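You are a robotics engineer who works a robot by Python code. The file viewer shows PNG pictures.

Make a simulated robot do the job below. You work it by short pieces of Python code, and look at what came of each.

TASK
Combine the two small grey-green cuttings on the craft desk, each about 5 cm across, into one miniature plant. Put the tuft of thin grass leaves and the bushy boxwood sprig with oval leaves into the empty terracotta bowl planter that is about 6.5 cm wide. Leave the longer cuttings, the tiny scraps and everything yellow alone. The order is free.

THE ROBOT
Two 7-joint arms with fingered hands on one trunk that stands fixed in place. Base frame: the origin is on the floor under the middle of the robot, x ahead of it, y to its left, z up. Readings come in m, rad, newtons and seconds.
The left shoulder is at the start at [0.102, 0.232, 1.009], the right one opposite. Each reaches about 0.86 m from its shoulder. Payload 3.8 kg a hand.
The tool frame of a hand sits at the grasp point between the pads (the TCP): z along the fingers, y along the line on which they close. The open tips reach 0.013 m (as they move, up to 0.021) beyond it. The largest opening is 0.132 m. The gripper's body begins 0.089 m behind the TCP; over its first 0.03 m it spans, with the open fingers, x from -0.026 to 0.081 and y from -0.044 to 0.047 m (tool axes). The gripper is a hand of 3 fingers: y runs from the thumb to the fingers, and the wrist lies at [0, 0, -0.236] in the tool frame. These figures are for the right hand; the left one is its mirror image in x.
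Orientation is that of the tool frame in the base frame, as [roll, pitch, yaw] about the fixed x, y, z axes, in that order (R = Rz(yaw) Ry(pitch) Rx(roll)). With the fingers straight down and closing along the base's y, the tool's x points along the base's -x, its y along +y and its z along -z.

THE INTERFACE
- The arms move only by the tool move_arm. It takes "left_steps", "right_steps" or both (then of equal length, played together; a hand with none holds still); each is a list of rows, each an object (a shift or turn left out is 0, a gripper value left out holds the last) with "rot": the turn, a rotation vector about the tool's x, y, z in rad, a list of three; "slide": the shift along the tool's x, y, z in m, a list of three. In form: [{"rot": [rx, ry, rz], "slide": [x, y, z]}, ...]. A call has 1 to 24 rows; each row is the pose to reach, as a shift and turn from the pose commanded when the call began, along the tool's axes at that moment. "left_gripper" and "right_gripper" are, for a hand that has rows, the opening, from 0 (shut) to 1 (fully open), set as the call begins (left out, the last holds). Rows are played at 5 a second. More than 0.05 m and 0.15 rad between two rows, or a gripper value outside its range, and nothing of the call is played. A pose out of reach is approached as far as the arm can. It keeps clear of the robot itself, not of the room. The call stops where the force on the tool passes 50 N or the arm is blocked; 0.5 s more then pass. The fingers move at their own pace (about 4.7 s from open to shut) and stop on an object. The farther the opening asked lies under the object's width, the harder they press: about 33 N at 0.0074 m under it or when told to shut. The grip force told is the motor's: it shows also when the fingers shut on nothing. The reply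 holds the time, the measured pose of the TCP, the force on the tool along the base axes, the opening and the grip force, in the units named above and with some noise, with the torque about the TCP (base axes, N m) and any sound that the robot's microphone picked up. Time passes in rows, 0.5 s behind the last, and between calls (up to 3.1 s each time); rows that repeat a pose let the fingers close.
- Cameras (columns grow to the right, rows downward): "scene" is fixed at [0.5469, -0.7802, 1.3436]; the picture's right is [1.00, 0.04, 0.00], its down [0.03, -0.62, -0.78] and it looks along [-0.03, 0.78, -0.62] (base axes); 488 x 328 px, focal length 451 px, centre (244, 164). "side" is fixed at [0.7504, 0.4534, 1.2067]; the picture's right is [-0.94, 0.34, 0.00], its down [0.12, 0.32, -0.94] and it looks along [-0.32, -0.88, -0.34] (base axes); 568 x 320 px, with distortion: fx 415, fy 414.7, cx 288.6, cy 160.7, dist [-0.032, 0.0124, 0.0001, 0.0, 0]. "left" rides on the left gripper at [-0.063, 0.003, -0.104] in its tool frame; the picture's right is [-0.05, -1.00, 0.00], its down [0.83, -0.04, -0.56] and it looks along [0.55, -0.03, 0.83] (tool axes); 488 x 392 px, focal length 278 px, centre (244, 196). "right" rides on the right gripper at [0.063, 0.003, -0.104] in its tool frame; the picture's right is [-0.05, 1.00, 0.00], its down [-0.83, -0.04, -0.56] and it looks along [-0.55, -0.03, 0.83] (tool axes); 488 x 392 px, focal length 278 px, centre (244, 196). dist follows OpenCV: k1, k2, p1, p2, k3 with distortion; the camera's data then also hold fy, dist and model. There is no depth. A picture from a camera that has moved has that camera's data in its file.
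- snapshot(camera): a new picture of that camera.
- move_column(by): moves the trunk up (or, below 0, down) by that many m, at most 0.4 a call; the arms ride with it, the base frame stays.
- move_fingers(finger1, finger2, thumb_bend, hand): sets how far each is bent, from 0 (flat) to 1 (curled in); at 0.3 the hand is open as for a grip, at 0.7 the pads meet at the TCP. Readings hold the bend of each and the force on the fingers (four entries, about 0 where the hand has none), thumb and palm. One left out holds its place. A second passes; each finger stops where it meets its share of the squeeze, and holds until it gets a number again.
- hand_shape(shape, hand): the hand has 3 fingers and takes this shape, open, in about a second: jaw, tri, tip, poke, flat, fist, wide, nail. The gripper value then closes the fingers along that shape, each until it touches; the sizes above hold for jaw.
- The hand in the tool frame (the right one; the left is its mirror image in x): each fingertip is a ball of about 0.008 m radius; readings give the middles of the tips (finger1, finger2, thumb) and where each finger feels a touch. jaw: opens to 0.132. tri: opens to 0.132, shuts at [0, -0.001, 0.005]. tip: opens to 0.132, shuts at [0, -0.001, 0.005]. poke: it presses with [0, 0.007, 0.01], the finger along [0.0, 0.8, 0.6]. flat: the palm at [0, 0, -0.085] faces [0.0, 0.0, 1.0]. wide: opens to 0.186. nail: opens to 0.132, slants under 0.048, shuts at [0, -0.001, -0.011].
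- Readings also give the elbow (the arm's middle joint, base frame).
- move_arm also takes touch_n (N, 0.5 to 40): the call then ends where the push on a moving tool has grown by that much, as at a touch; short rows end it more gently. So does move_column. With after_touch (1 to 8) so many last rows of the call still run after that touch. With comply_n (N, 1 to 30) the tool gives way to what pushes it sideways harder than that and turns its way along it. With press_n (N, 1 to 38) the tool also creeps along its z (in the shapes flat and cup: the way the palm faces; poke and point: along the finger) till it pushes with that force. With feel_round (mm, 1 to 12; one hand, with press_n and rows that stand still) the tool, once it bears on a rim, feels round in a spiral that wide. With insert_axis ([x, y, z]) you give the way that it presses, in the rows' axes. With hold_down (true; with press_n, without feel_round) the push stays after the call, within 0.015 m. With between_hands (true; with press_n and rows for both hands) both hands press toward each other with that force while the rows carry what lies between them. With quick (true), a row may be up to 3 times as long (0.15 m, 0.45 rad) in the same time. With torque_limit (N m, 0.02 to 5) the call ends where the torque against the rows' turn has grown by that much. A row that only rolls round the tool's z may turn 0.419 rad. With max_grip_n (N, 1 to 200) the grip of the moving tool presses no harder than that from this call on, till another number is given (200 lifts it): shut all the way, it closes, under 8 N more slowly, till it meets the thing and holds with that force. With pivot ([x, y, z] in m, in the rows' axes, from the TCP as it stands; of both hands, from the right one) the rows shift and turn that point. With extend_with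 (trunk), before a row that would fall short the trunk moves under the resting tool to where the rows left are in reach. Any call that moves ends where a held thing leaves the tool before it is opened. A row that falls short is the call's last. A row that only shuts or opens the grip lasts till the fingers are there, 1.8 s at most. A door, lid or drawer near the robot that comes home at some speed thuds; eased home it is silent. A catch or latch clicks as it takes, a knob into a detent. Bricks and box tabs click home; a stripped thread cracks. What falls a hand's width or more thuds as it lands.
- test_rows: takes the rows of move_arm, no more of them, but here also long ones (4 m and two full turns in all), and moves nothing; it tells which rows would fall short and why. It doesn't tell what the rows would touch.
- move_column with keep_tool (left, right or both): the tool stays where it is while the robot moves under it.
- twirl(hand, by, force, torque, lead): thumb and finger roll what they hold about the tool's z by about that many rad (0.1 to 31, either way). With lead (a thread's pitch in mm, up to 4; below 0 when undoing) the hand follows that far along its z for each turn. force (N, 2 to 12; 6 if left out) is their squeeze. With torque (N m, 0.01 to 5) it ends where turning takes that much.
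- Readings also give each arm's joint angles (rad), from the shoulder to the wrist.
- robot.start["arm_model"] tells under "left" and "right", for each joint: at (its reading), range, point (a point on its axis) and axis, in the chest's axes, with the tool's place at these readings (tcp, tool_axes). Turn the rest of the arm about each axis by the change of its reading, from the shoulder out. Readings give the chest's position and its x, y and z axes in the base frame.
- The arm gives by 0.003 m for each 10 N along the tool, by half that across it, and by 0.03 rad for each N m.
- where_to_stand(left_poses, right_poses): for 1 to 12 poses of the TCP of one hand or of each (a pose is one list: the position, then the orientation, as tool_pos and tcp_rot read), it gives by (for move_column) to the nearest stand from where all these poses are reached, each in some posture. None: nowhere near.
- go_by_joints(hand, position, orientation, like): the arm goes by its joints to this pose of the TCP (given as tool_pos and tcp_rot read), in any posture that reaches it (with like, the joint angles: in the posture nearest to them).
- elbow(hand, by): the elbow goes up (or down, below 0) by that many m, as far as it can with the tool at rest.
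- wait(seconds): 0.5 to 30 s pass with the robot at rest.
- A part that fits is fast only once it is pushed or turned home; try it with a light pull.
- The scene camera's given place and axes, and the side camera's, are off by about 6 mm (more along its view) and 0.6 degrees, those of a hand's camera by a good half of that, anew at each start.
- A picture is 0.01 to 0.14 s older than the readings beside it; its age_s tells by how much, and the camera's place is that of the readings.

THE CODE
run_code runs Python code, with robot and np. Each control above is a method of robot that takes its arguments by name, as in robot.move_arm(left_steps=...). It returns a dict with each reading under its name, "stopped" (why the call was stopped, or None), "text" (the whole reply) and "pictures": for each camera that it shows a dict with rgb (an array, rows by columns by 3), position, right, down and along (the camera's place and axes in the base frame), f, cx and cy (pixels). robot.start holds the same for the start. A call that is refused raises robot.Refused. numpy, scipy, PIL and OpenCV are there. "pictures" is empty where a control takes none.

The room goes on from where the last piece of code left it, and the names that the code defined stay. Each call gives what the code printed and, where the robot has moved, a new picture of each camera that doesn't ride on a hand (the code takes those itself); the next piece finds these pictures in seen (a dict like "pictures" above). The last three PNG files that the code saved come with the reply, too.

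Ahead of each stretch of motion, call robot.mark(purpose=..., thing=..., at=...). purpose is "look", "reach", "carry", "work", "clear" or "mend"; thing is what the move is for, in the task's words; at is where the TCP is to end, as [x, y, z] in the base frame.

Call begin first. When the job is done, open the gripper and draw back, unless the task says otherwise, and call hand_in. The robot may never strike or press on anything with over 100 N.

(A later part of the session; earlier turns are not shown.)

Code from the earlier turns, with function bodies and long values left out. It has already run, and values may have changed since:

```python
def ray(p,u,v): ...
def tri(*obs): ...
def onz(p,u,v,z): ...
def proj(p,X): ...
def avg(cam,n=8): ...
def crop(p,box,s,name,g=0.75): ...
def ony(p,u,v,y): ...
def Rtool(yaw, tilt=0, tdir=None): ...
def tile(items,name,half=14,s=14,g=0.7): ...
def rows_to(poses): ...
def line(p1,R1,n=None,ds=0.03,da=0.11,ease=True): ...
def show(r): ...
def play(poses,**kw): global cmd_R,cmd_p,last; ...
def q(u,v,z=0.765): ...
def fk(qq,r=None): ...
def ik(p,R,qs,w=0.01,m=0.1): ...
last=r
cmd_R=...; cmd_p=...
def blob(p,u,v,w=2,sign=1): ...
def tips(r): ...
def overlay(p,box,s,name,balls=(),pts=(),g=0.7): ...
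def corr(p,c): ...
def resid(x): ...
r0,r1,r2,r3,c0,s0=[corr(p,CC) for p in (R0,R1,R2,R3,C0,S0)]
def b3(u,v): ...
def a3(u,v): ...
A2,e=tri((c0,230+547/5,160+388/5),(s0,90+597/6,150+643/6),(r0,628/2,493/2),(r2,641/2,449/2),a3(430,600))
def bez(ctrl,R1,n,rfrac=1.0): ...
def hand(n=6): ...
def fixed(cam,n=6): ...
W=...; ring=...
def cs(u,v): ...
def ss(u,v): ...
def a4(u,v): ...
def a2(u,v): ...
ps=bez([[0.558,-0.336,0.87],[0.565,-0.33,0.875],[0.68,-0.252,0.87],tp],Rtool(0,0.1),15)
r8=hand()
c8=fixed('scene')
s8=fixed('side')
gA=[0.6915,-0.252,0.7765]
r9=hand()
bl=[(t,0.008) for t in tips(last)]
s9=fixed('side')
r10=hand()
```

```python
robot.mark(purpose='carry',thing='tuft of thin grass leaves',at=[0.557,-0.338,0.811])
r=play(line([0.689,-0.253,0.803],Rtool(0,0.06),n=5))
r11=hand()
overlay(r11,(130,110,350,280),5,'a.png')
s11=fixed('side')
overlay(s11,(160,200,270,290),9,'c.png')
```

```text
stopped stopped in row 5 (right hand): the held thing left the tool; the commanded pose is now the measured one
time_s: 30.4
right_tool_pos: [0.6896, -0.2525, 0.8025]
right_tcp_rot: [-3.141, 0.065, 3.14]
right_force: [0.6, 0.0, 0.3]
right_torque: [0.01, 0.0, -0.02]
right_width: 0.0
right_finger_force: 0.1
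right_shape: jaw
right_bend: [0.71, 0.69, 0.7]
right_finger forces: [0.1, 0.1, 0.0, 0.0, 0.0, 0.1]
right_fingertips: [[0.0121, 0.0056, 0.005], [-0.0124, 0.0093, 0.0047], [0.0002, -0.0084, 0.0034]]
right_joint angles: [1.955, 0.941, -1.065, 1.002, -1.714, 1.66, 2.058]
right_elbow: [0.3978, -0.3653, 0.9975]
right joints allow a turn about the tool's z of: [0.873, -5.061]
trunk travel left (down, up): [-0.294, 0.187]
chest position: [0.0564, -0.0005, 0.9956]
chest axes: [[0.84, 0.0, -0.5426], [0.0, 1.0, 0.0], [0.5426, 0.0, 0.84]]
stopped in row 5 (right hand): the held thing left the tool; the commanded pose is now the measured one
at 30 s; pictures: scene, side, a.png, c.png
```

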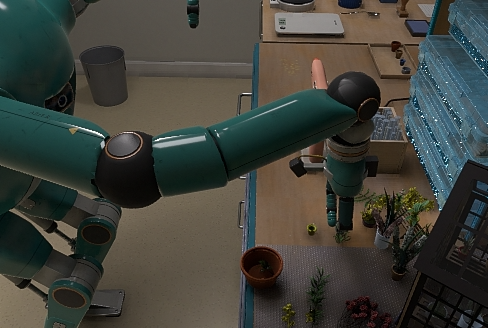

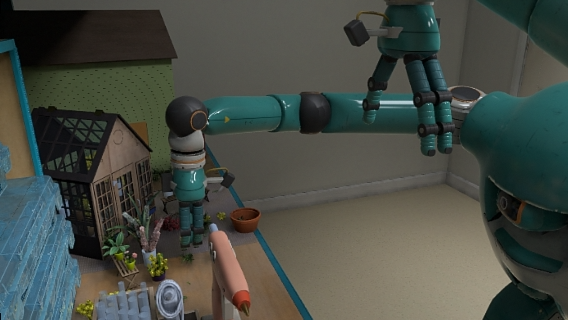

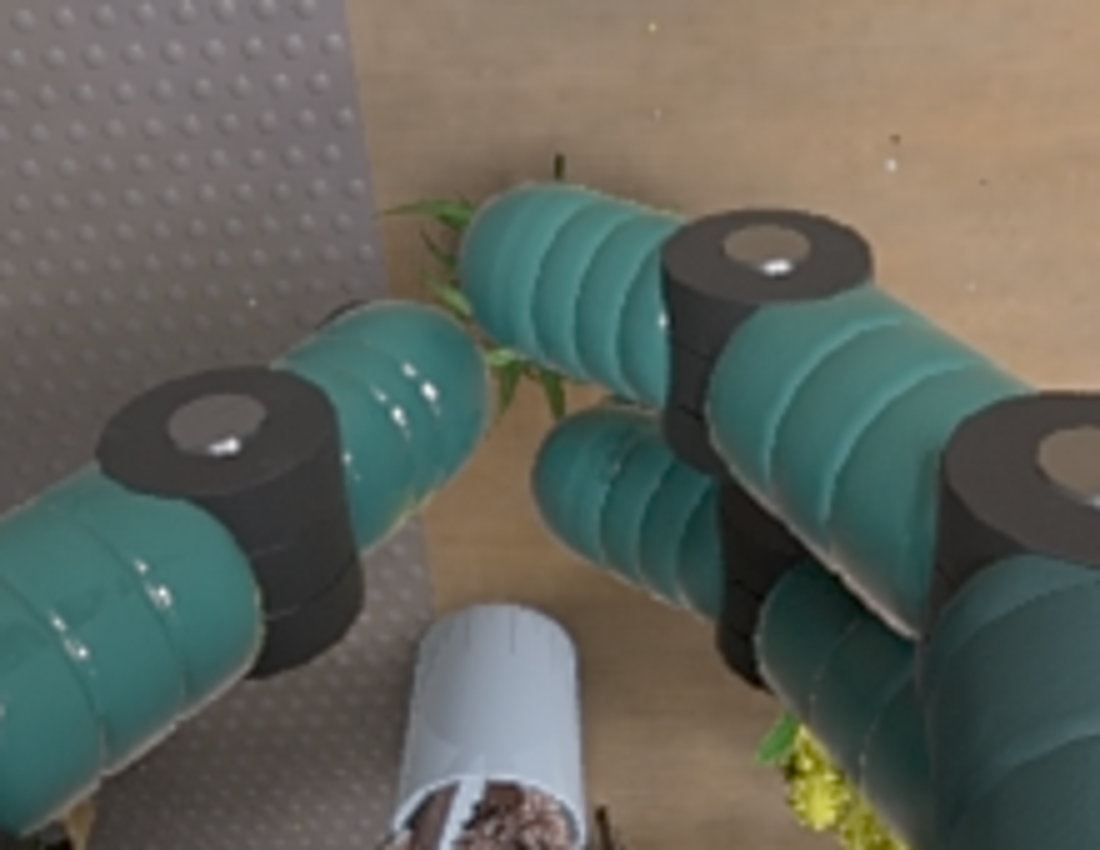

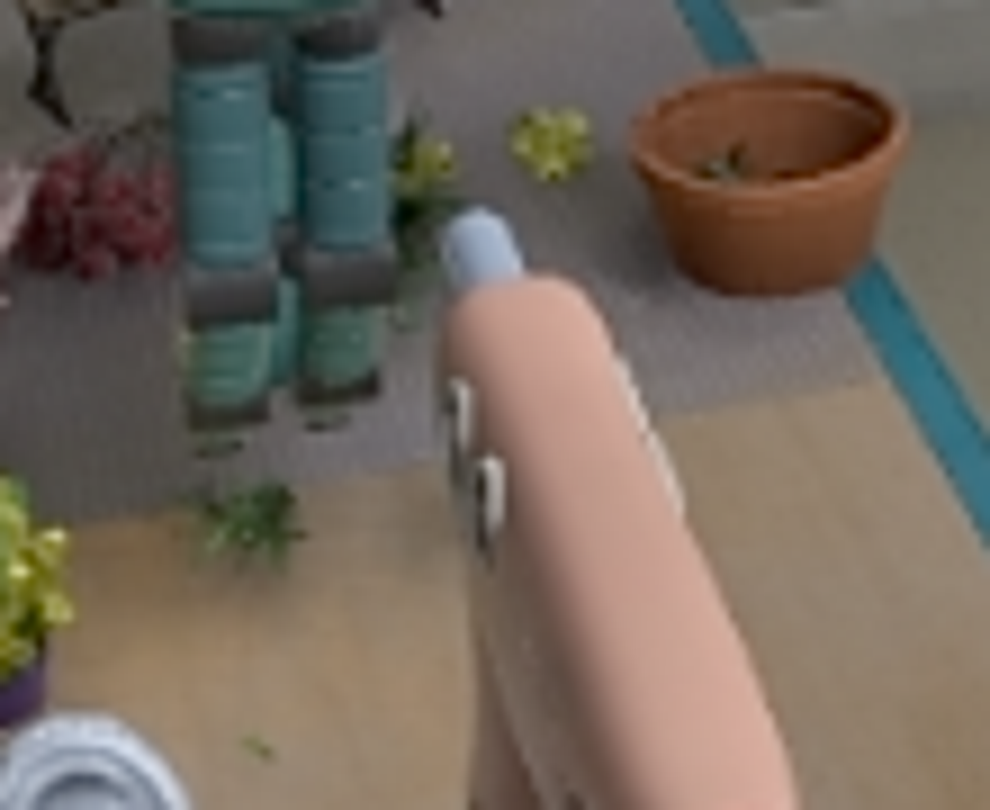

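```python
robot.mark(purpose='mend',thing='tuft of thin grass leaves',at=[0.693,-0.252,0.765])
r=robot.hand_shape(shape='nail',hand='right');last=r;show(r)
r12=hand();bl=[(t,0.008) for t in tips(last)]
overlay(r12,(0,0,488,392),2,'a.png',bl,[A2])
overlay(r12,(180,110,300,220),8,'b.png',pts=[A2])
```

```text
stopped None
time_s: 31.3
right_tool_pos: [0.6896, -0.2525, 0.8026]
right_tcp_rot: [-3.139, 0.063, 3.14]
right_force: [-0.3, -0.5, 0.1]
right_torque: [0.01, 0.0, -0.02]
right_width: 0.1319
right_finger_force: 0.1
right_shape: nail
right_bend: [0.34, 0.33, 0.32]
right_finger forces: [0.0, 0.0, 0.0, 0.0, 0.0, 0.0]
right_fingertips: [[0.0113, 0.0654, 0.0086], [-0.0112, 0.0679, 0.0076], [-0.0003, -0.0721, 0.0061]]
right_joint angles: [1.955, 0.939, -1.065, 1.0, -1.714, 1.66, 2.058]
right_elbow: [0.3981, -0.3657, 1.0006]
trunk travel left (down, up): [-0.294, 0.187]
chest position: [0.0564, -0.0005, 0.9956]
chest axes: [[0.84, 0.0, -0.5426], [0.0, 1.0, 0.0], [0.5426, 0.0, 0.84]]
at 31 s; pictures: scene, side, a.png, b.png
```

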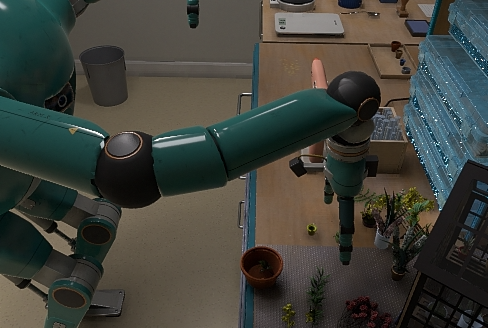

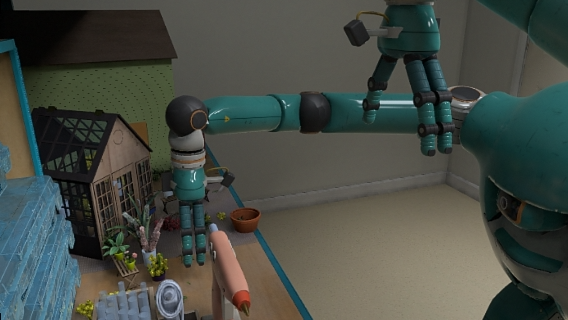

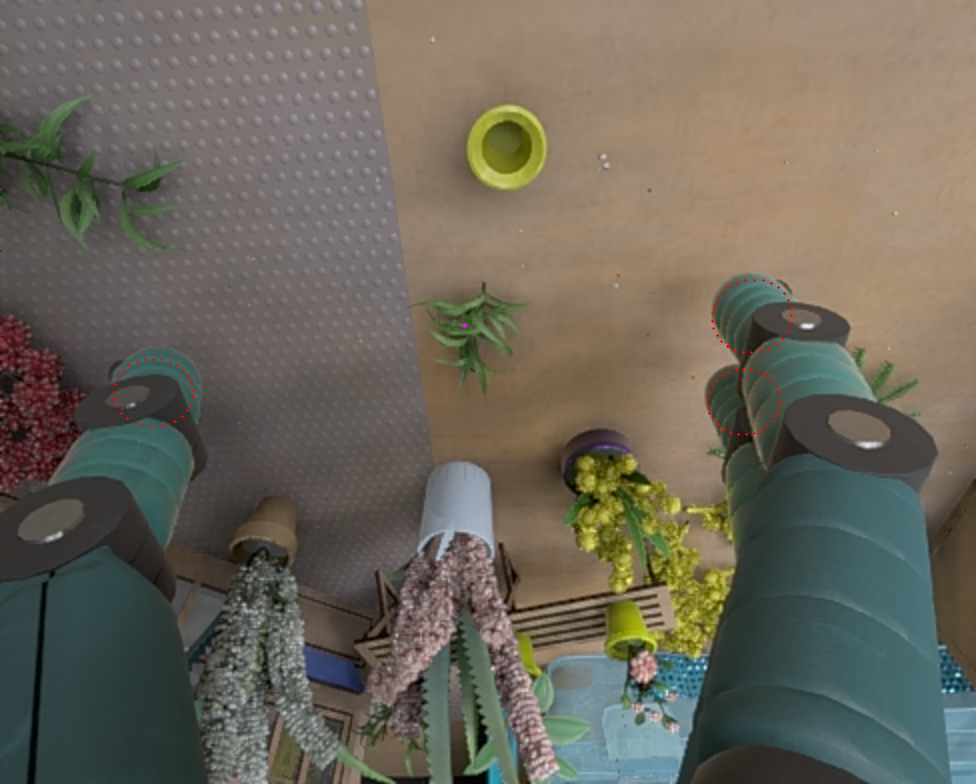

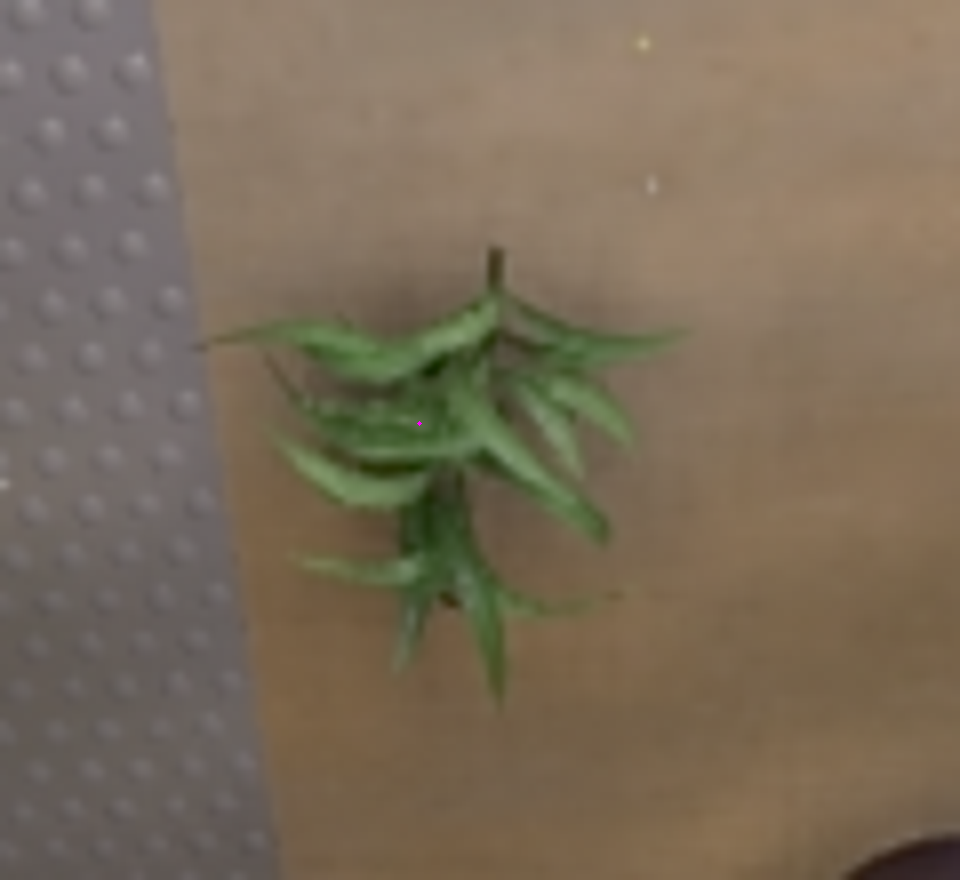

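```python
for a in ((773,140),(818,155)):
    for b in ((110+245/7,150+418/7),(110+287/7,150+458/7)):
        X,e=tri(cs(*a),(s0,*b));print(a,b,X,e,proj(r2,X)*2)
r=play(line([0.693,-0.2505,0.788],Rtool(0,0.03),n=12),right_gripper=0.32)
r13=hand();bl=[(t,0.008) for t in tips(last)]
overlay(r13,(100,100,380,290),4,'a.png',bl,[A2])
s13=fixed('side')
overlay(s13,(110,150,270,290),7,'c.png')
```

```text
(773, 140) (145.0, 209.71428571428572) [ 0.7555 -0.2475  0.8782] [0.0061, 0.0061] [683.4891 670.0179]
(773, 140) (151.0, 215.42857142857144) [ 0.7524 -0.2403  0.8709] [0.0002, 0.0002] [693.6616 653.4163]
(818, 155) (145.0, 209.71428571428572) [ 0.7616 -0.2542  0.8773] [0.0002, 0.0002] [669.0574 674.1531]
(818, 155) (151.0, 215.42857142857144) [ 0.7585 -0.247   0.8699] [0.0063, 0.0063] [679.2286 657.7786]
stopped None
time_s: 34.1
right_tool_pos: [0.6927, -0.25, 0.7878]
right_tcp_rot: [-3.138, 0.029, 3.139]
right_force: [-0.4, -0.1, -0.3]
right_torque: [0.01, 0.03, -0.05]
right_width: 0.0413
right_finger_force: 0.1
right_shape: nail
right_bend: [0.61, 0.61, 0.43]
right_finger forces: [0.0, 0.0, 0.0, 0.0, 0.0, 0.1]
right_fingertips: [[0.0119, 0.029, -0.0111], [-0.0117, 0.0296, -0.0115], [0.0002, -0.0316, -0.0125]]
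right_joint angles: [1.958, 0.888, -1.079, 0.902, -1.714, 1.663, 2.012]
right_elbow: [0.4034, -0.3488, 0.9959]
right joints allow a turn about the tool's z of: [1.047, -4.887]
trunk travel left (down, up): [-0.294, 0.187]
chest position: [0.0564, -0.0005, 0.9956]
chest axes: [[0.84, 0.0, -0.5425], [0.0, 1.0, 0.0], [0.5425, 0.0, 0.84]]
at 34 s; pictures: scene, side, a.png, c.png
```

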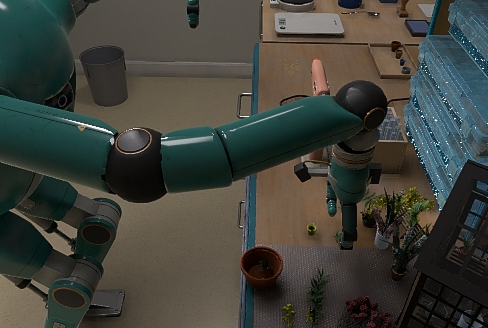

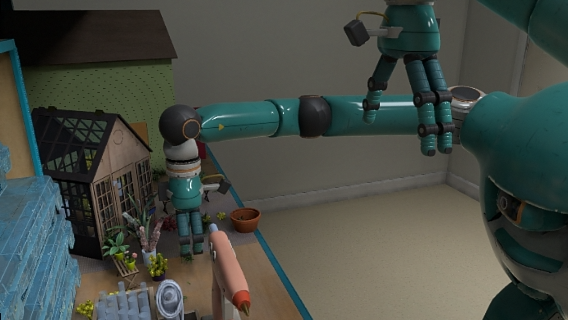

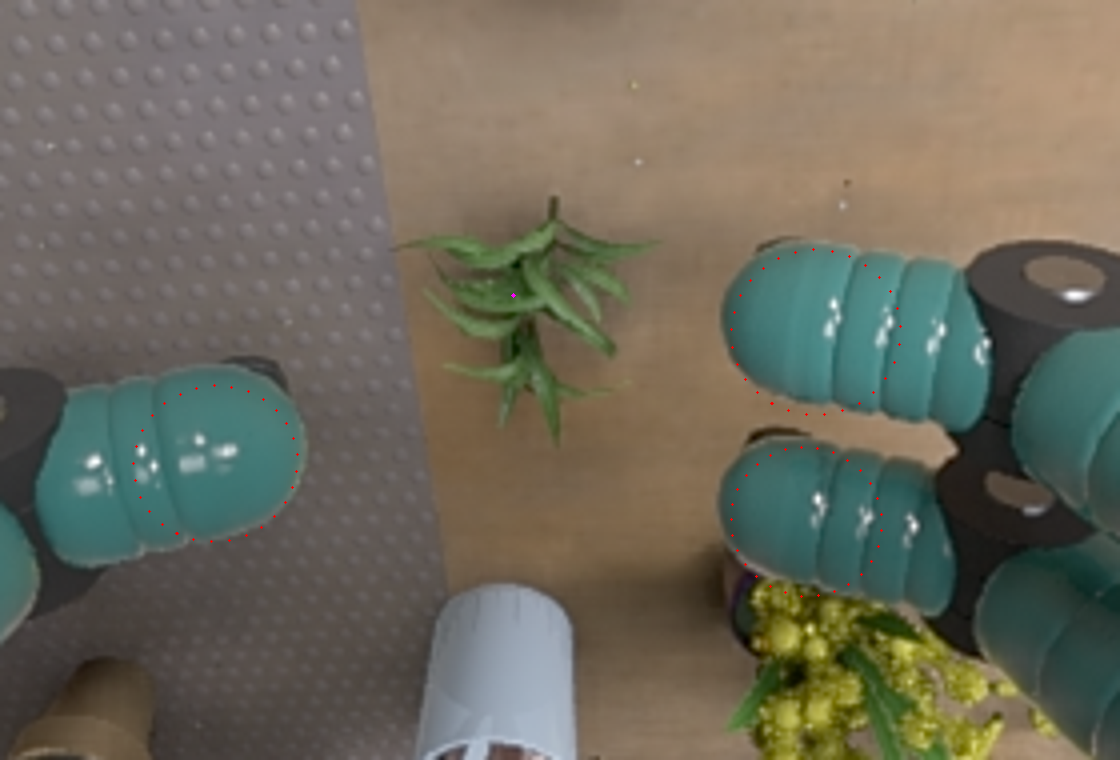

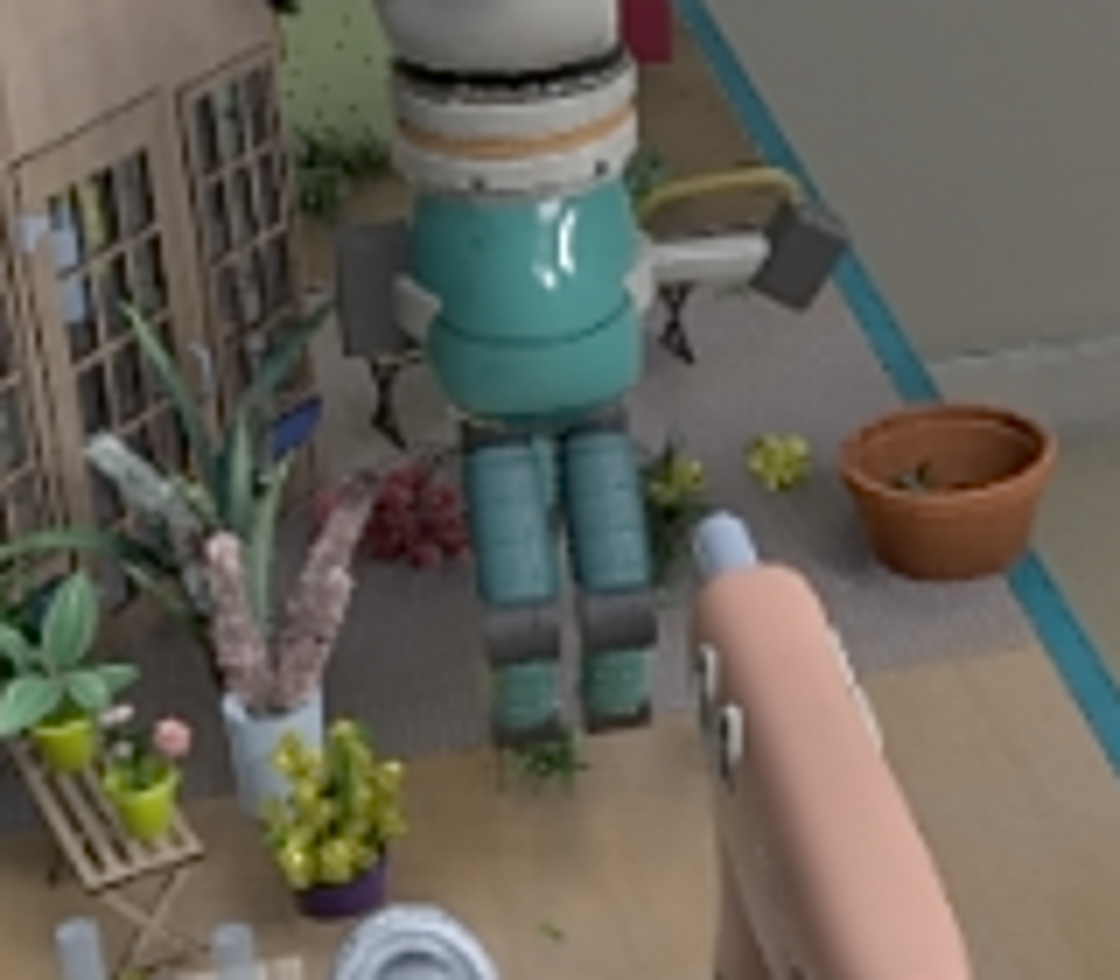

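```python
print(ony(s13,110+343/7,150+355/7,-0.235))
robot.mark(purpose='mend',thing='tuft of thin grass leaves',at=[0.6935,-0.2505,0.759])
r=play(line([0.6935,-0.2505,0.757],Rtool(0,0.02),n=9),touch_n=2.0)
r14=hand();bl=[(t,0.008) for t in tips(last)]
overlay(r14,(100,100,380,290),4,'a.png',bl,[A2])
s14=fixed('side')
overlay(s14,(110,150,270,290),7,'c.png')
```

```text
[ 0.7362 -0.235   0.8991]
stopped stopped in row 9 (right hand): the force on the tool changed by as much as was asked; the commanded pose now lies on the row's line, as far along as the tool got
time_s: 36.7
right_tool_pos: [0.6935, -0.2512, 0.7583]
right_tcp_rot: [-3.137, 0.019, 3.138]
right_force: [-0.5, 0.0, 0.8]
right_torque: [0.04, 0.0, 0.02]
right_width: 0.0414
right_finger_force: 0.0
right_shape: nail
right_bend: [0.61, 0.61, 0.43]
right_finger forces: [0.6, 0.1, 0.1, 0.0, 0.0, 0.0]
right_fingertips: [[0.0119, 0.029, -0.0111], [-0.0117, 0.0296, -0.0115], [0.0, -0.03, -0.0116]]
right_touch: [[0.0164, 0.0257, -0.0037], -, -]
right_joint angles: [1.915, 0.871, -1.087, 0.888, -1.721, 1.62, 2.005]
right_elbow: [0.4077, -0.3478, 0.9792]
right joints allow a turn about the tool's z of: [1.047, -4.887]
trunk travel left (down, up): [-0.294, 0.187]
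chest position: [0.0563, -0.0005, 0.9956]
chest axes: [[0.84, 0.0, -0.5425], [0.0, 1.0, 0.0], [0.5425, 0.0, 0.84]]
stopped in row 9 (right hand): the force on the tool changed by as much as was asked; the commanded pose now lies on the row's line, as far along as the tool got
at 37 s; pictures: scene, side, a.png, c.png
```

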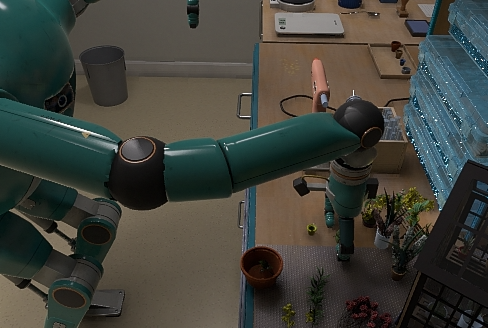

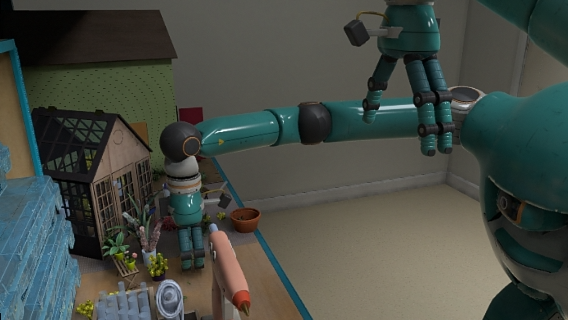

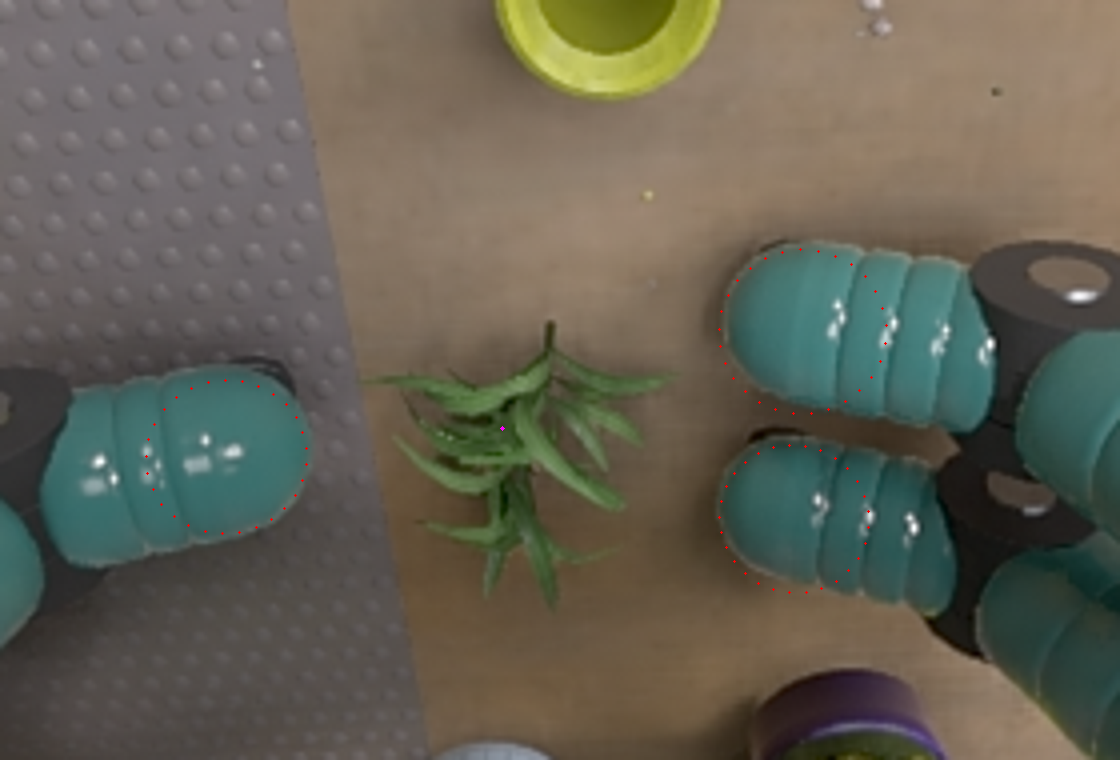

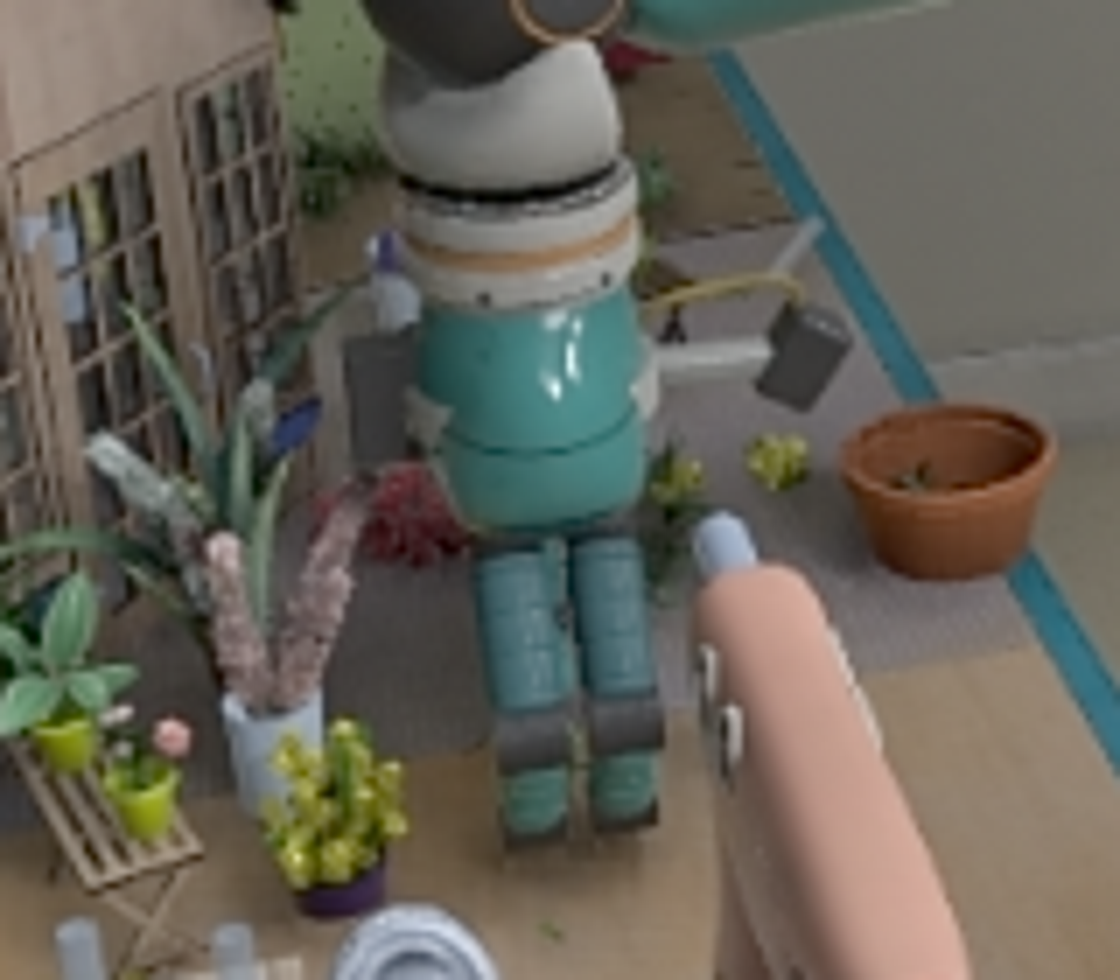

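```python
r=play([(cmd_p,cmd_R)]*3,right_gripper=0.0,max_grip_n=5,press_n=3)
r15=hand()
overlay(r15,(140,130,340,290),5,'a.png')
```

```text
stopped None
time_s: 39.3
right_tool_pos: [0.6931, -0.25, 0.7573]
right_tcp_rot: [-3.137, 0.021, 3.138]
right_force: [0.8, -0.1, 3.1]
right_mean force: [-0.05, -0.4, 3.4]
right_torque: [0.02, -0.02, -0.01]
right_width: 0.0095
right_finger_force: 5.2
right_shape: nail
right_bend: [0.76, 0.72, 0.54]
right_finger forces: [0.1, 4.8, 0.0, 0.0, 5.8, 0.0]
right_fingertips: [[0.012, 0.0055, -0.0116], [-0.0116, 0.0132, -0.0113], [-0.0005, -0.0188, -0.0121]]
right_touch: [-, [-0.0095, 0.01, -0.008], [-0.0017, -0.0119, -0.0108]]
right_joint angles: [1.913, 0.871, -1.086, 0.892, -1.723, 1.616, 2.007]
right_elbow: [0.4077, -0.3478, 0.9792]
right joints allow a turn about the tool's z of: [1.047, -4.887]
trunk travel left (down, up): [-0.294, 0.187]
chest position: [0.0562, -0.0005, 0.9956]
chest axes: [[0.8401, 0.0, -0.5424], [0.0, 1.0, 0.0], [0.5424, 0.0, 0.8401]]
at 39 s; pictures: scene, side, a.png
```

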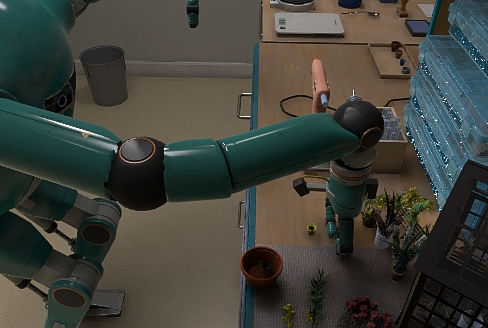

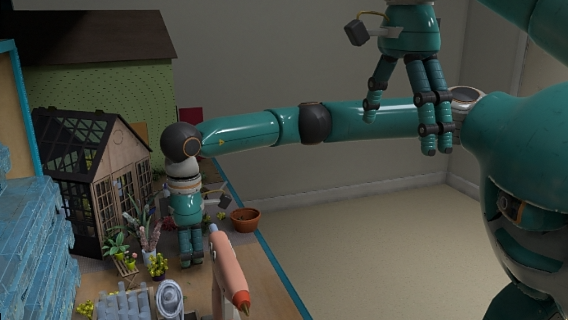

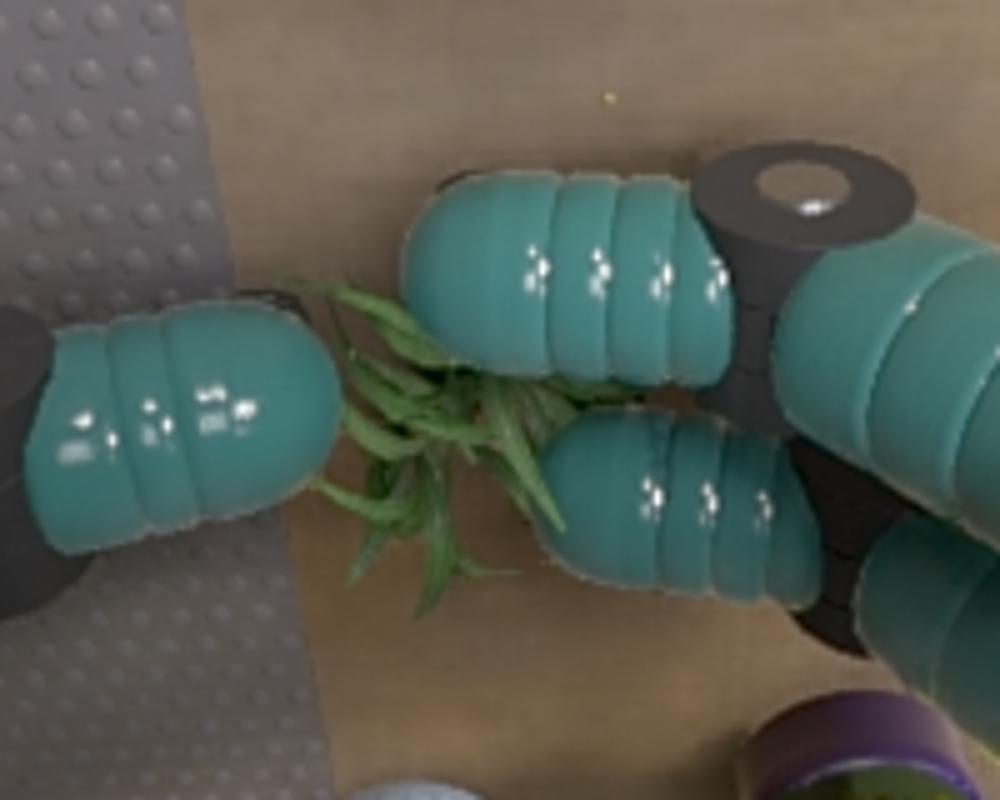

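```python
robot.mark(purpose='carry',thing='tuft of thin grass leaves',at=[0.557,-0.336,0.797])
r=play(line([0.691,-0.250,0.785],Rtool(0,0.02),n=5))
r16=hand()
overlay(r16,(140,130,340,290),5,'a.png')
s16=fixed('side')
overlay(s16,(160,200,270,290),9,'c.png')
```

```text
stopped None
time_s: 40.8
right_tool_pos: [0.6914, -0.2503, 0.783]
right_tcp_rot: [3.139, 0.018, -3.138]
right_force: [-0.1, 0.6, -0.3]
right_torque: [0.01, 0.0, 0.05]
right_width: 0.0051
right_finger_force: 5.1
right_shape: nail
right_bend: [0.76, 0.73, 0.56]
right_finger forces: [1.1, 4.8, 0.1, 0.0, 6.1, 0.0]
right_fingertips: [[0.0116, 0.0038, -0.0123], [-0.0112, 0.0115, -0.0116], [0.0, -0.015, -0.0119]]
right_touch: [[0.0065, 0.0001, -0.0047], [-0.0097, 0.0084, -0.0049], [-0.001, -0.0119, -0.0067]]
right_joint angles: [1.951, 0.887, -1.077, 0.899, -1.709, 1.662, 2.002]
right_elbow: [0.4059, -0.3513, 0.9921]
right joints allow a turn about the tool's z of: [1.047, -4.887]
trunk travel left (down, up): [-0.294, 0.187]
chest position: [0.0564, -0.0005, 0.9956]
chest axes: [[0.84, 0.0, -0.5426], [0.0, 1.0, 0.0], [0.5426, 0.0, 0.84]]
at 41 s; pictures: scene, side, a.png, c.png
```

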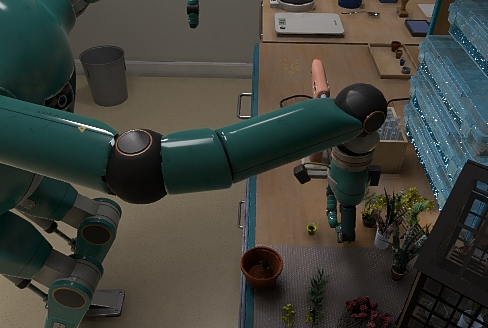

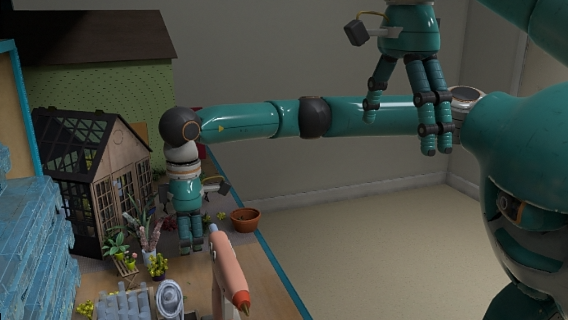

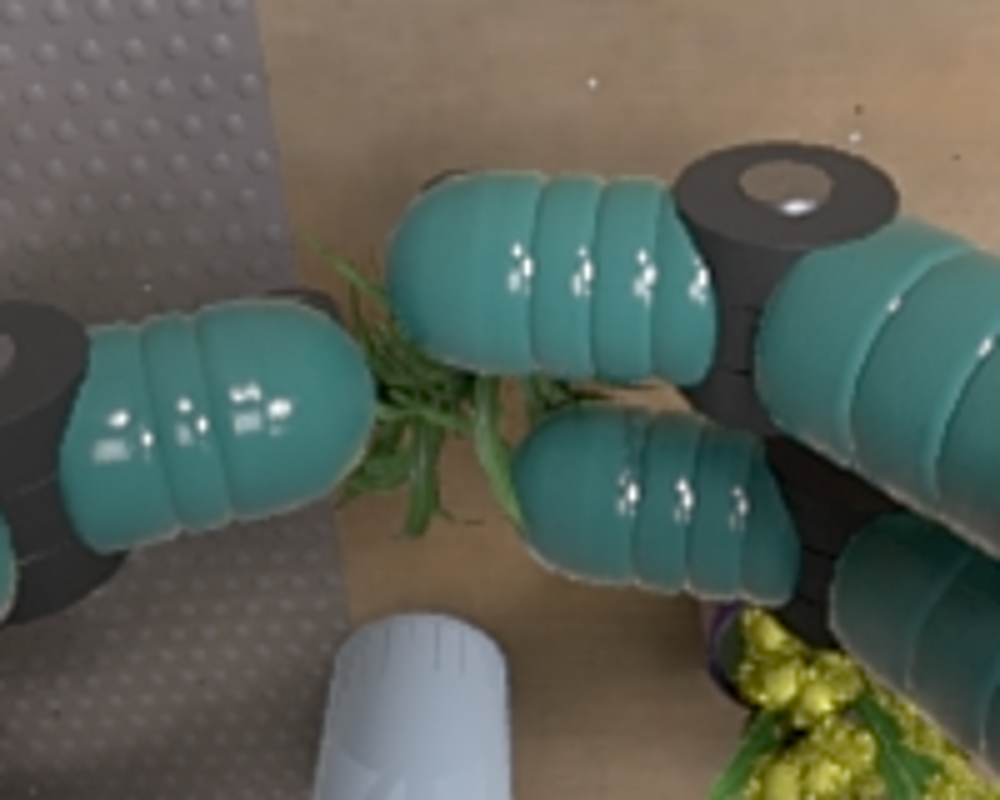

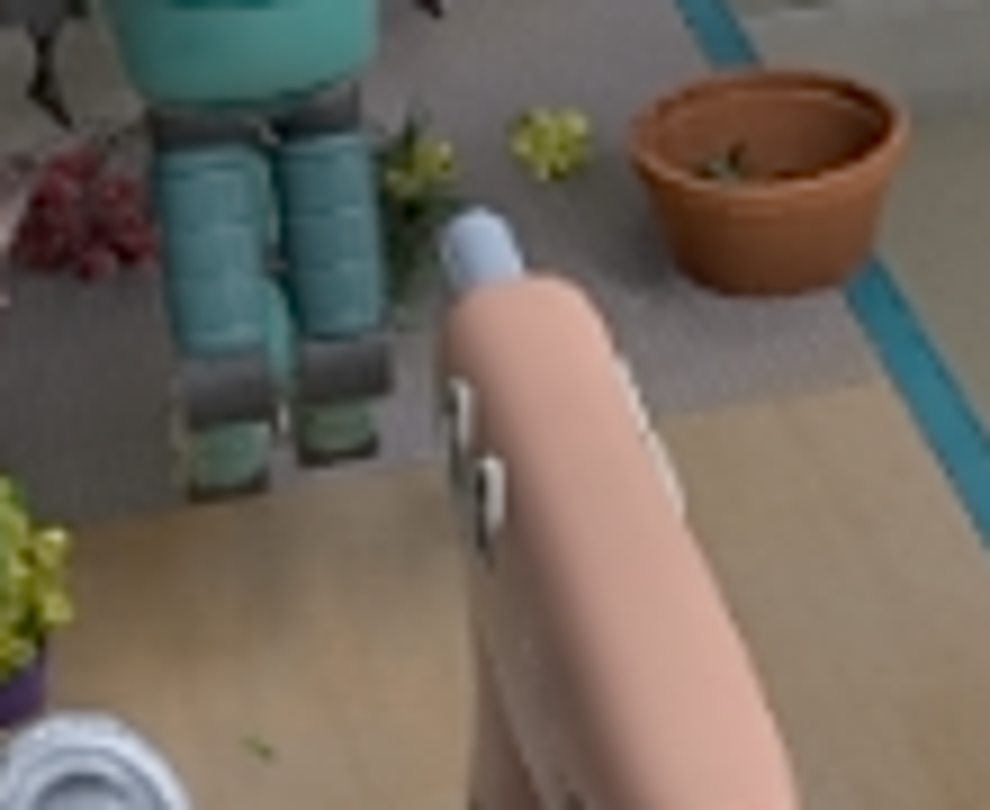

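```python
tp=[0.555,-0.335,0.797]
ps=bez([[0.68,-0.255,0.83],[0.58,-0.32,0.83],[0.555,-0.335,0.84],tp],Rtool(0),15)
print(np.array([p for p,_ in ps]))
r=play(ps)
r17=hand();bl=[(t,0.008) for t in tips(last)]
W=np.array([0.5598,-0.3345,0.7945])
overlay(r17,(130,100,350,300),5,'a.png',pts=ring(W,0.0325))
s17=fixed('side')
overlay(s17,(210,170,280,240),12,'c.png')
```

```text
[[ 0.6888 -0.2512  0.7911]
 [ 0.6838 -0.254   0.7984]
 [ 0.676  -0.2587  0.8055]
 [ 0.6659 -0.265   0.8117]
 [ 0.6541 -0.2724  0.8168]
 [ 0.6412 -0.2806  0.821 ]
 [ 0.6275 -0.2892  0.8243]
 [ 0.6136 -0.2981  0.8266]
 [ 0.5997 -0.3069  0.8279]
 [ 0.5863 -0.3154  0.828 ]
 [ 0.5738 -0.3233  0.8263]
 [ 0.5633 -0.3299  0.8214]
 [ 0.5571 -0.3337  0.8126]
 [ 0.5553 -0.3348  0.8036]
 [ 0.555  -0.335   0.797 ]]
stopped None
time_s: 44.3
right_tool_pos: [0.5547, -0.3352, 0.7952]
right_tcp_rot: [3.137, 0.001, -3.138]
right_force: [0.1, 1.5, -0.3]
right_torque: [0.02, -0.01, 0.02]
right_width: 0.0033
right_finger_force: 5.4
right_shape: nail
right_bend: [0.77, 0.73, 0.57]
right_finger forces: [1.7, 7.6, 0.0, 0.0, 6.8, 0.0]
right_fingertips: [[0.0123, 0.0027, -0.0106], [-0.0127, 0.0127, -0.01], [-0.0003, -0.0141, -0.0117]]
right_touch: [[0.0066, -0.0003, -0.0065], [-0.0092, 0.0091, -0.0024], [-0.0007, -0.0099, -0.006]]
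right_joint angles: [1.693, 1.415, -0.951, 1.644, -1.531, 1.653, 2.213]
right_elbow: [0.3042, -0.4915, 1.0061]
right joints allow a turn about the tool's z of: [0.698, -5.061]
trunk travel left (down, up): [-0.294, 0.187]
chest position: [0.0564, -0.0005, 0.9956]
chest axes: [[0.84, 0.0, -0.5426], [0.0, 1.0, 0.0], [0.5426, 0.0, 0.84]]
at 44 s; pictures: scene, side, a.png, c.png
```

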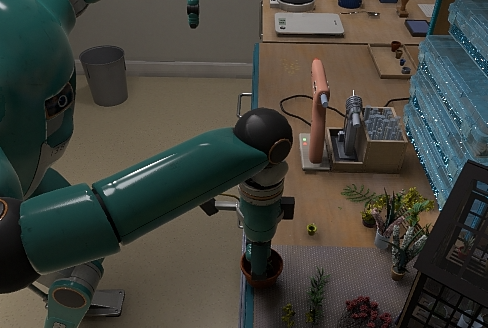

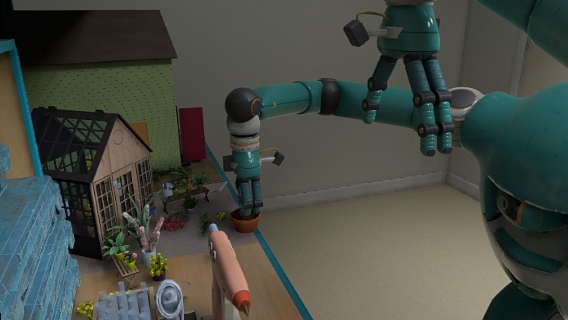

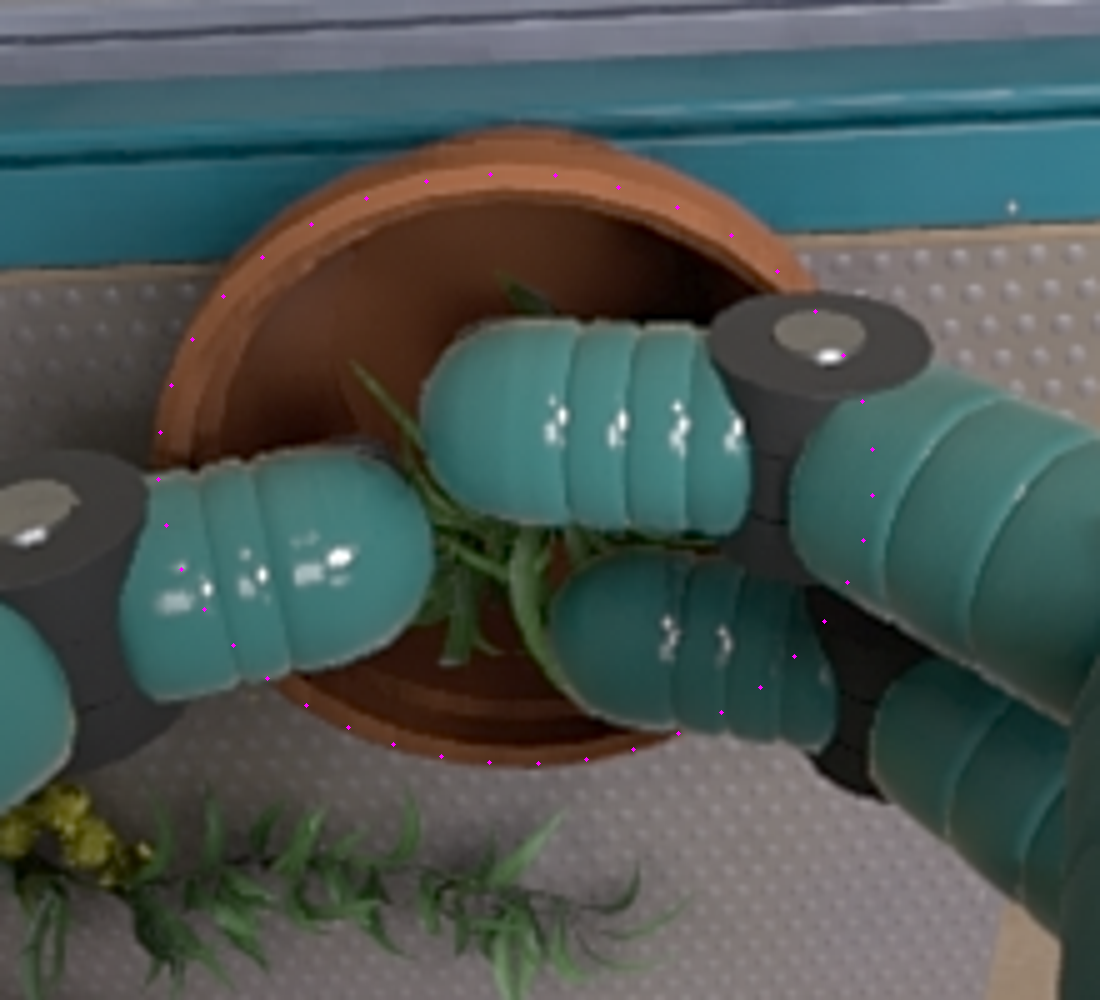

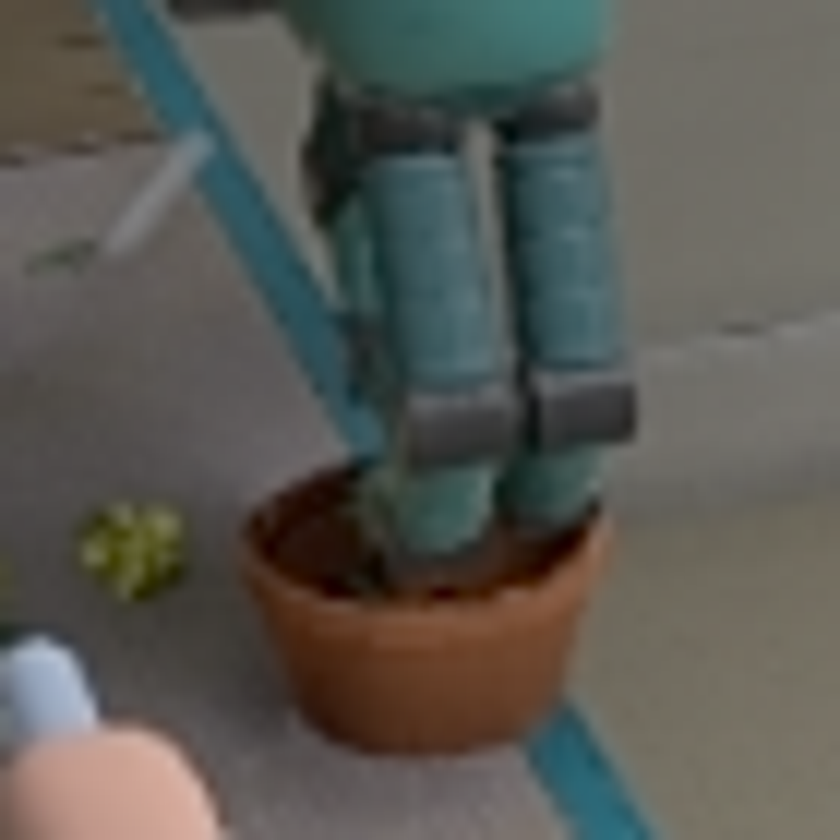

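```python
robot.mark(purpose='clear',thing='tuft of thin grass leaves',at=[0.555,-0.335,0.799])
tp=np.array([0.555,-0.335,0.799])
r=play([(tp,cmd_R)]*5,right_gripper=0.27)
r18=hand()
overlay(r18,(130,100,350,300),5,'a.png')
s18=fixed('side')
overlay(s18,(210,170,280,240),12,'c.png')
```

```text
stopped None
time_s: 46.0
right_tool_pos: [0.5557, -0.3355, 0.7965]
right_tcp_rot: [3.137, -0.001, -3.138]
right_force: [0.3, -0.3, 0.5]
right_mean force: [0.0, -0.06, 0.24]
right_torque: [-0.04, 0.02, 0.0]
right_width: 0.0348
right_finger_force: 0.1
right_shape: nail
right_bend: [0.64, 0.63, 0.46]
right_finger forces: [0.1, 0.0, 0.1, 0.1, 0.0, 0.0]
right_fingertips: [[0.0117, 0.0266, -0.0111], [-0.0121, 0.026, -0.0116], [0.0004, -0.0263, -0.0129]]
right_joint angles: [1.695, 1.415, -0.949, 1.642, -1.529, 1.656, 2.211]
right_elbow: [0.3042, -0.4915, 1.0061]
right joints allow a turn about the tool's z of: [0.698, -5.061]
trunk travel left (down, up): [-0.294, 0.187]
chest position: [0.0564, -0.0005, 0.9956]
chest axes: [[0.84, 0.0, -0.5426], [0.0, 1.0, 0.0], [0.5426, 0.0, 0.84]]
at 46 s; pictures: scene, side, a.png, c.png
```

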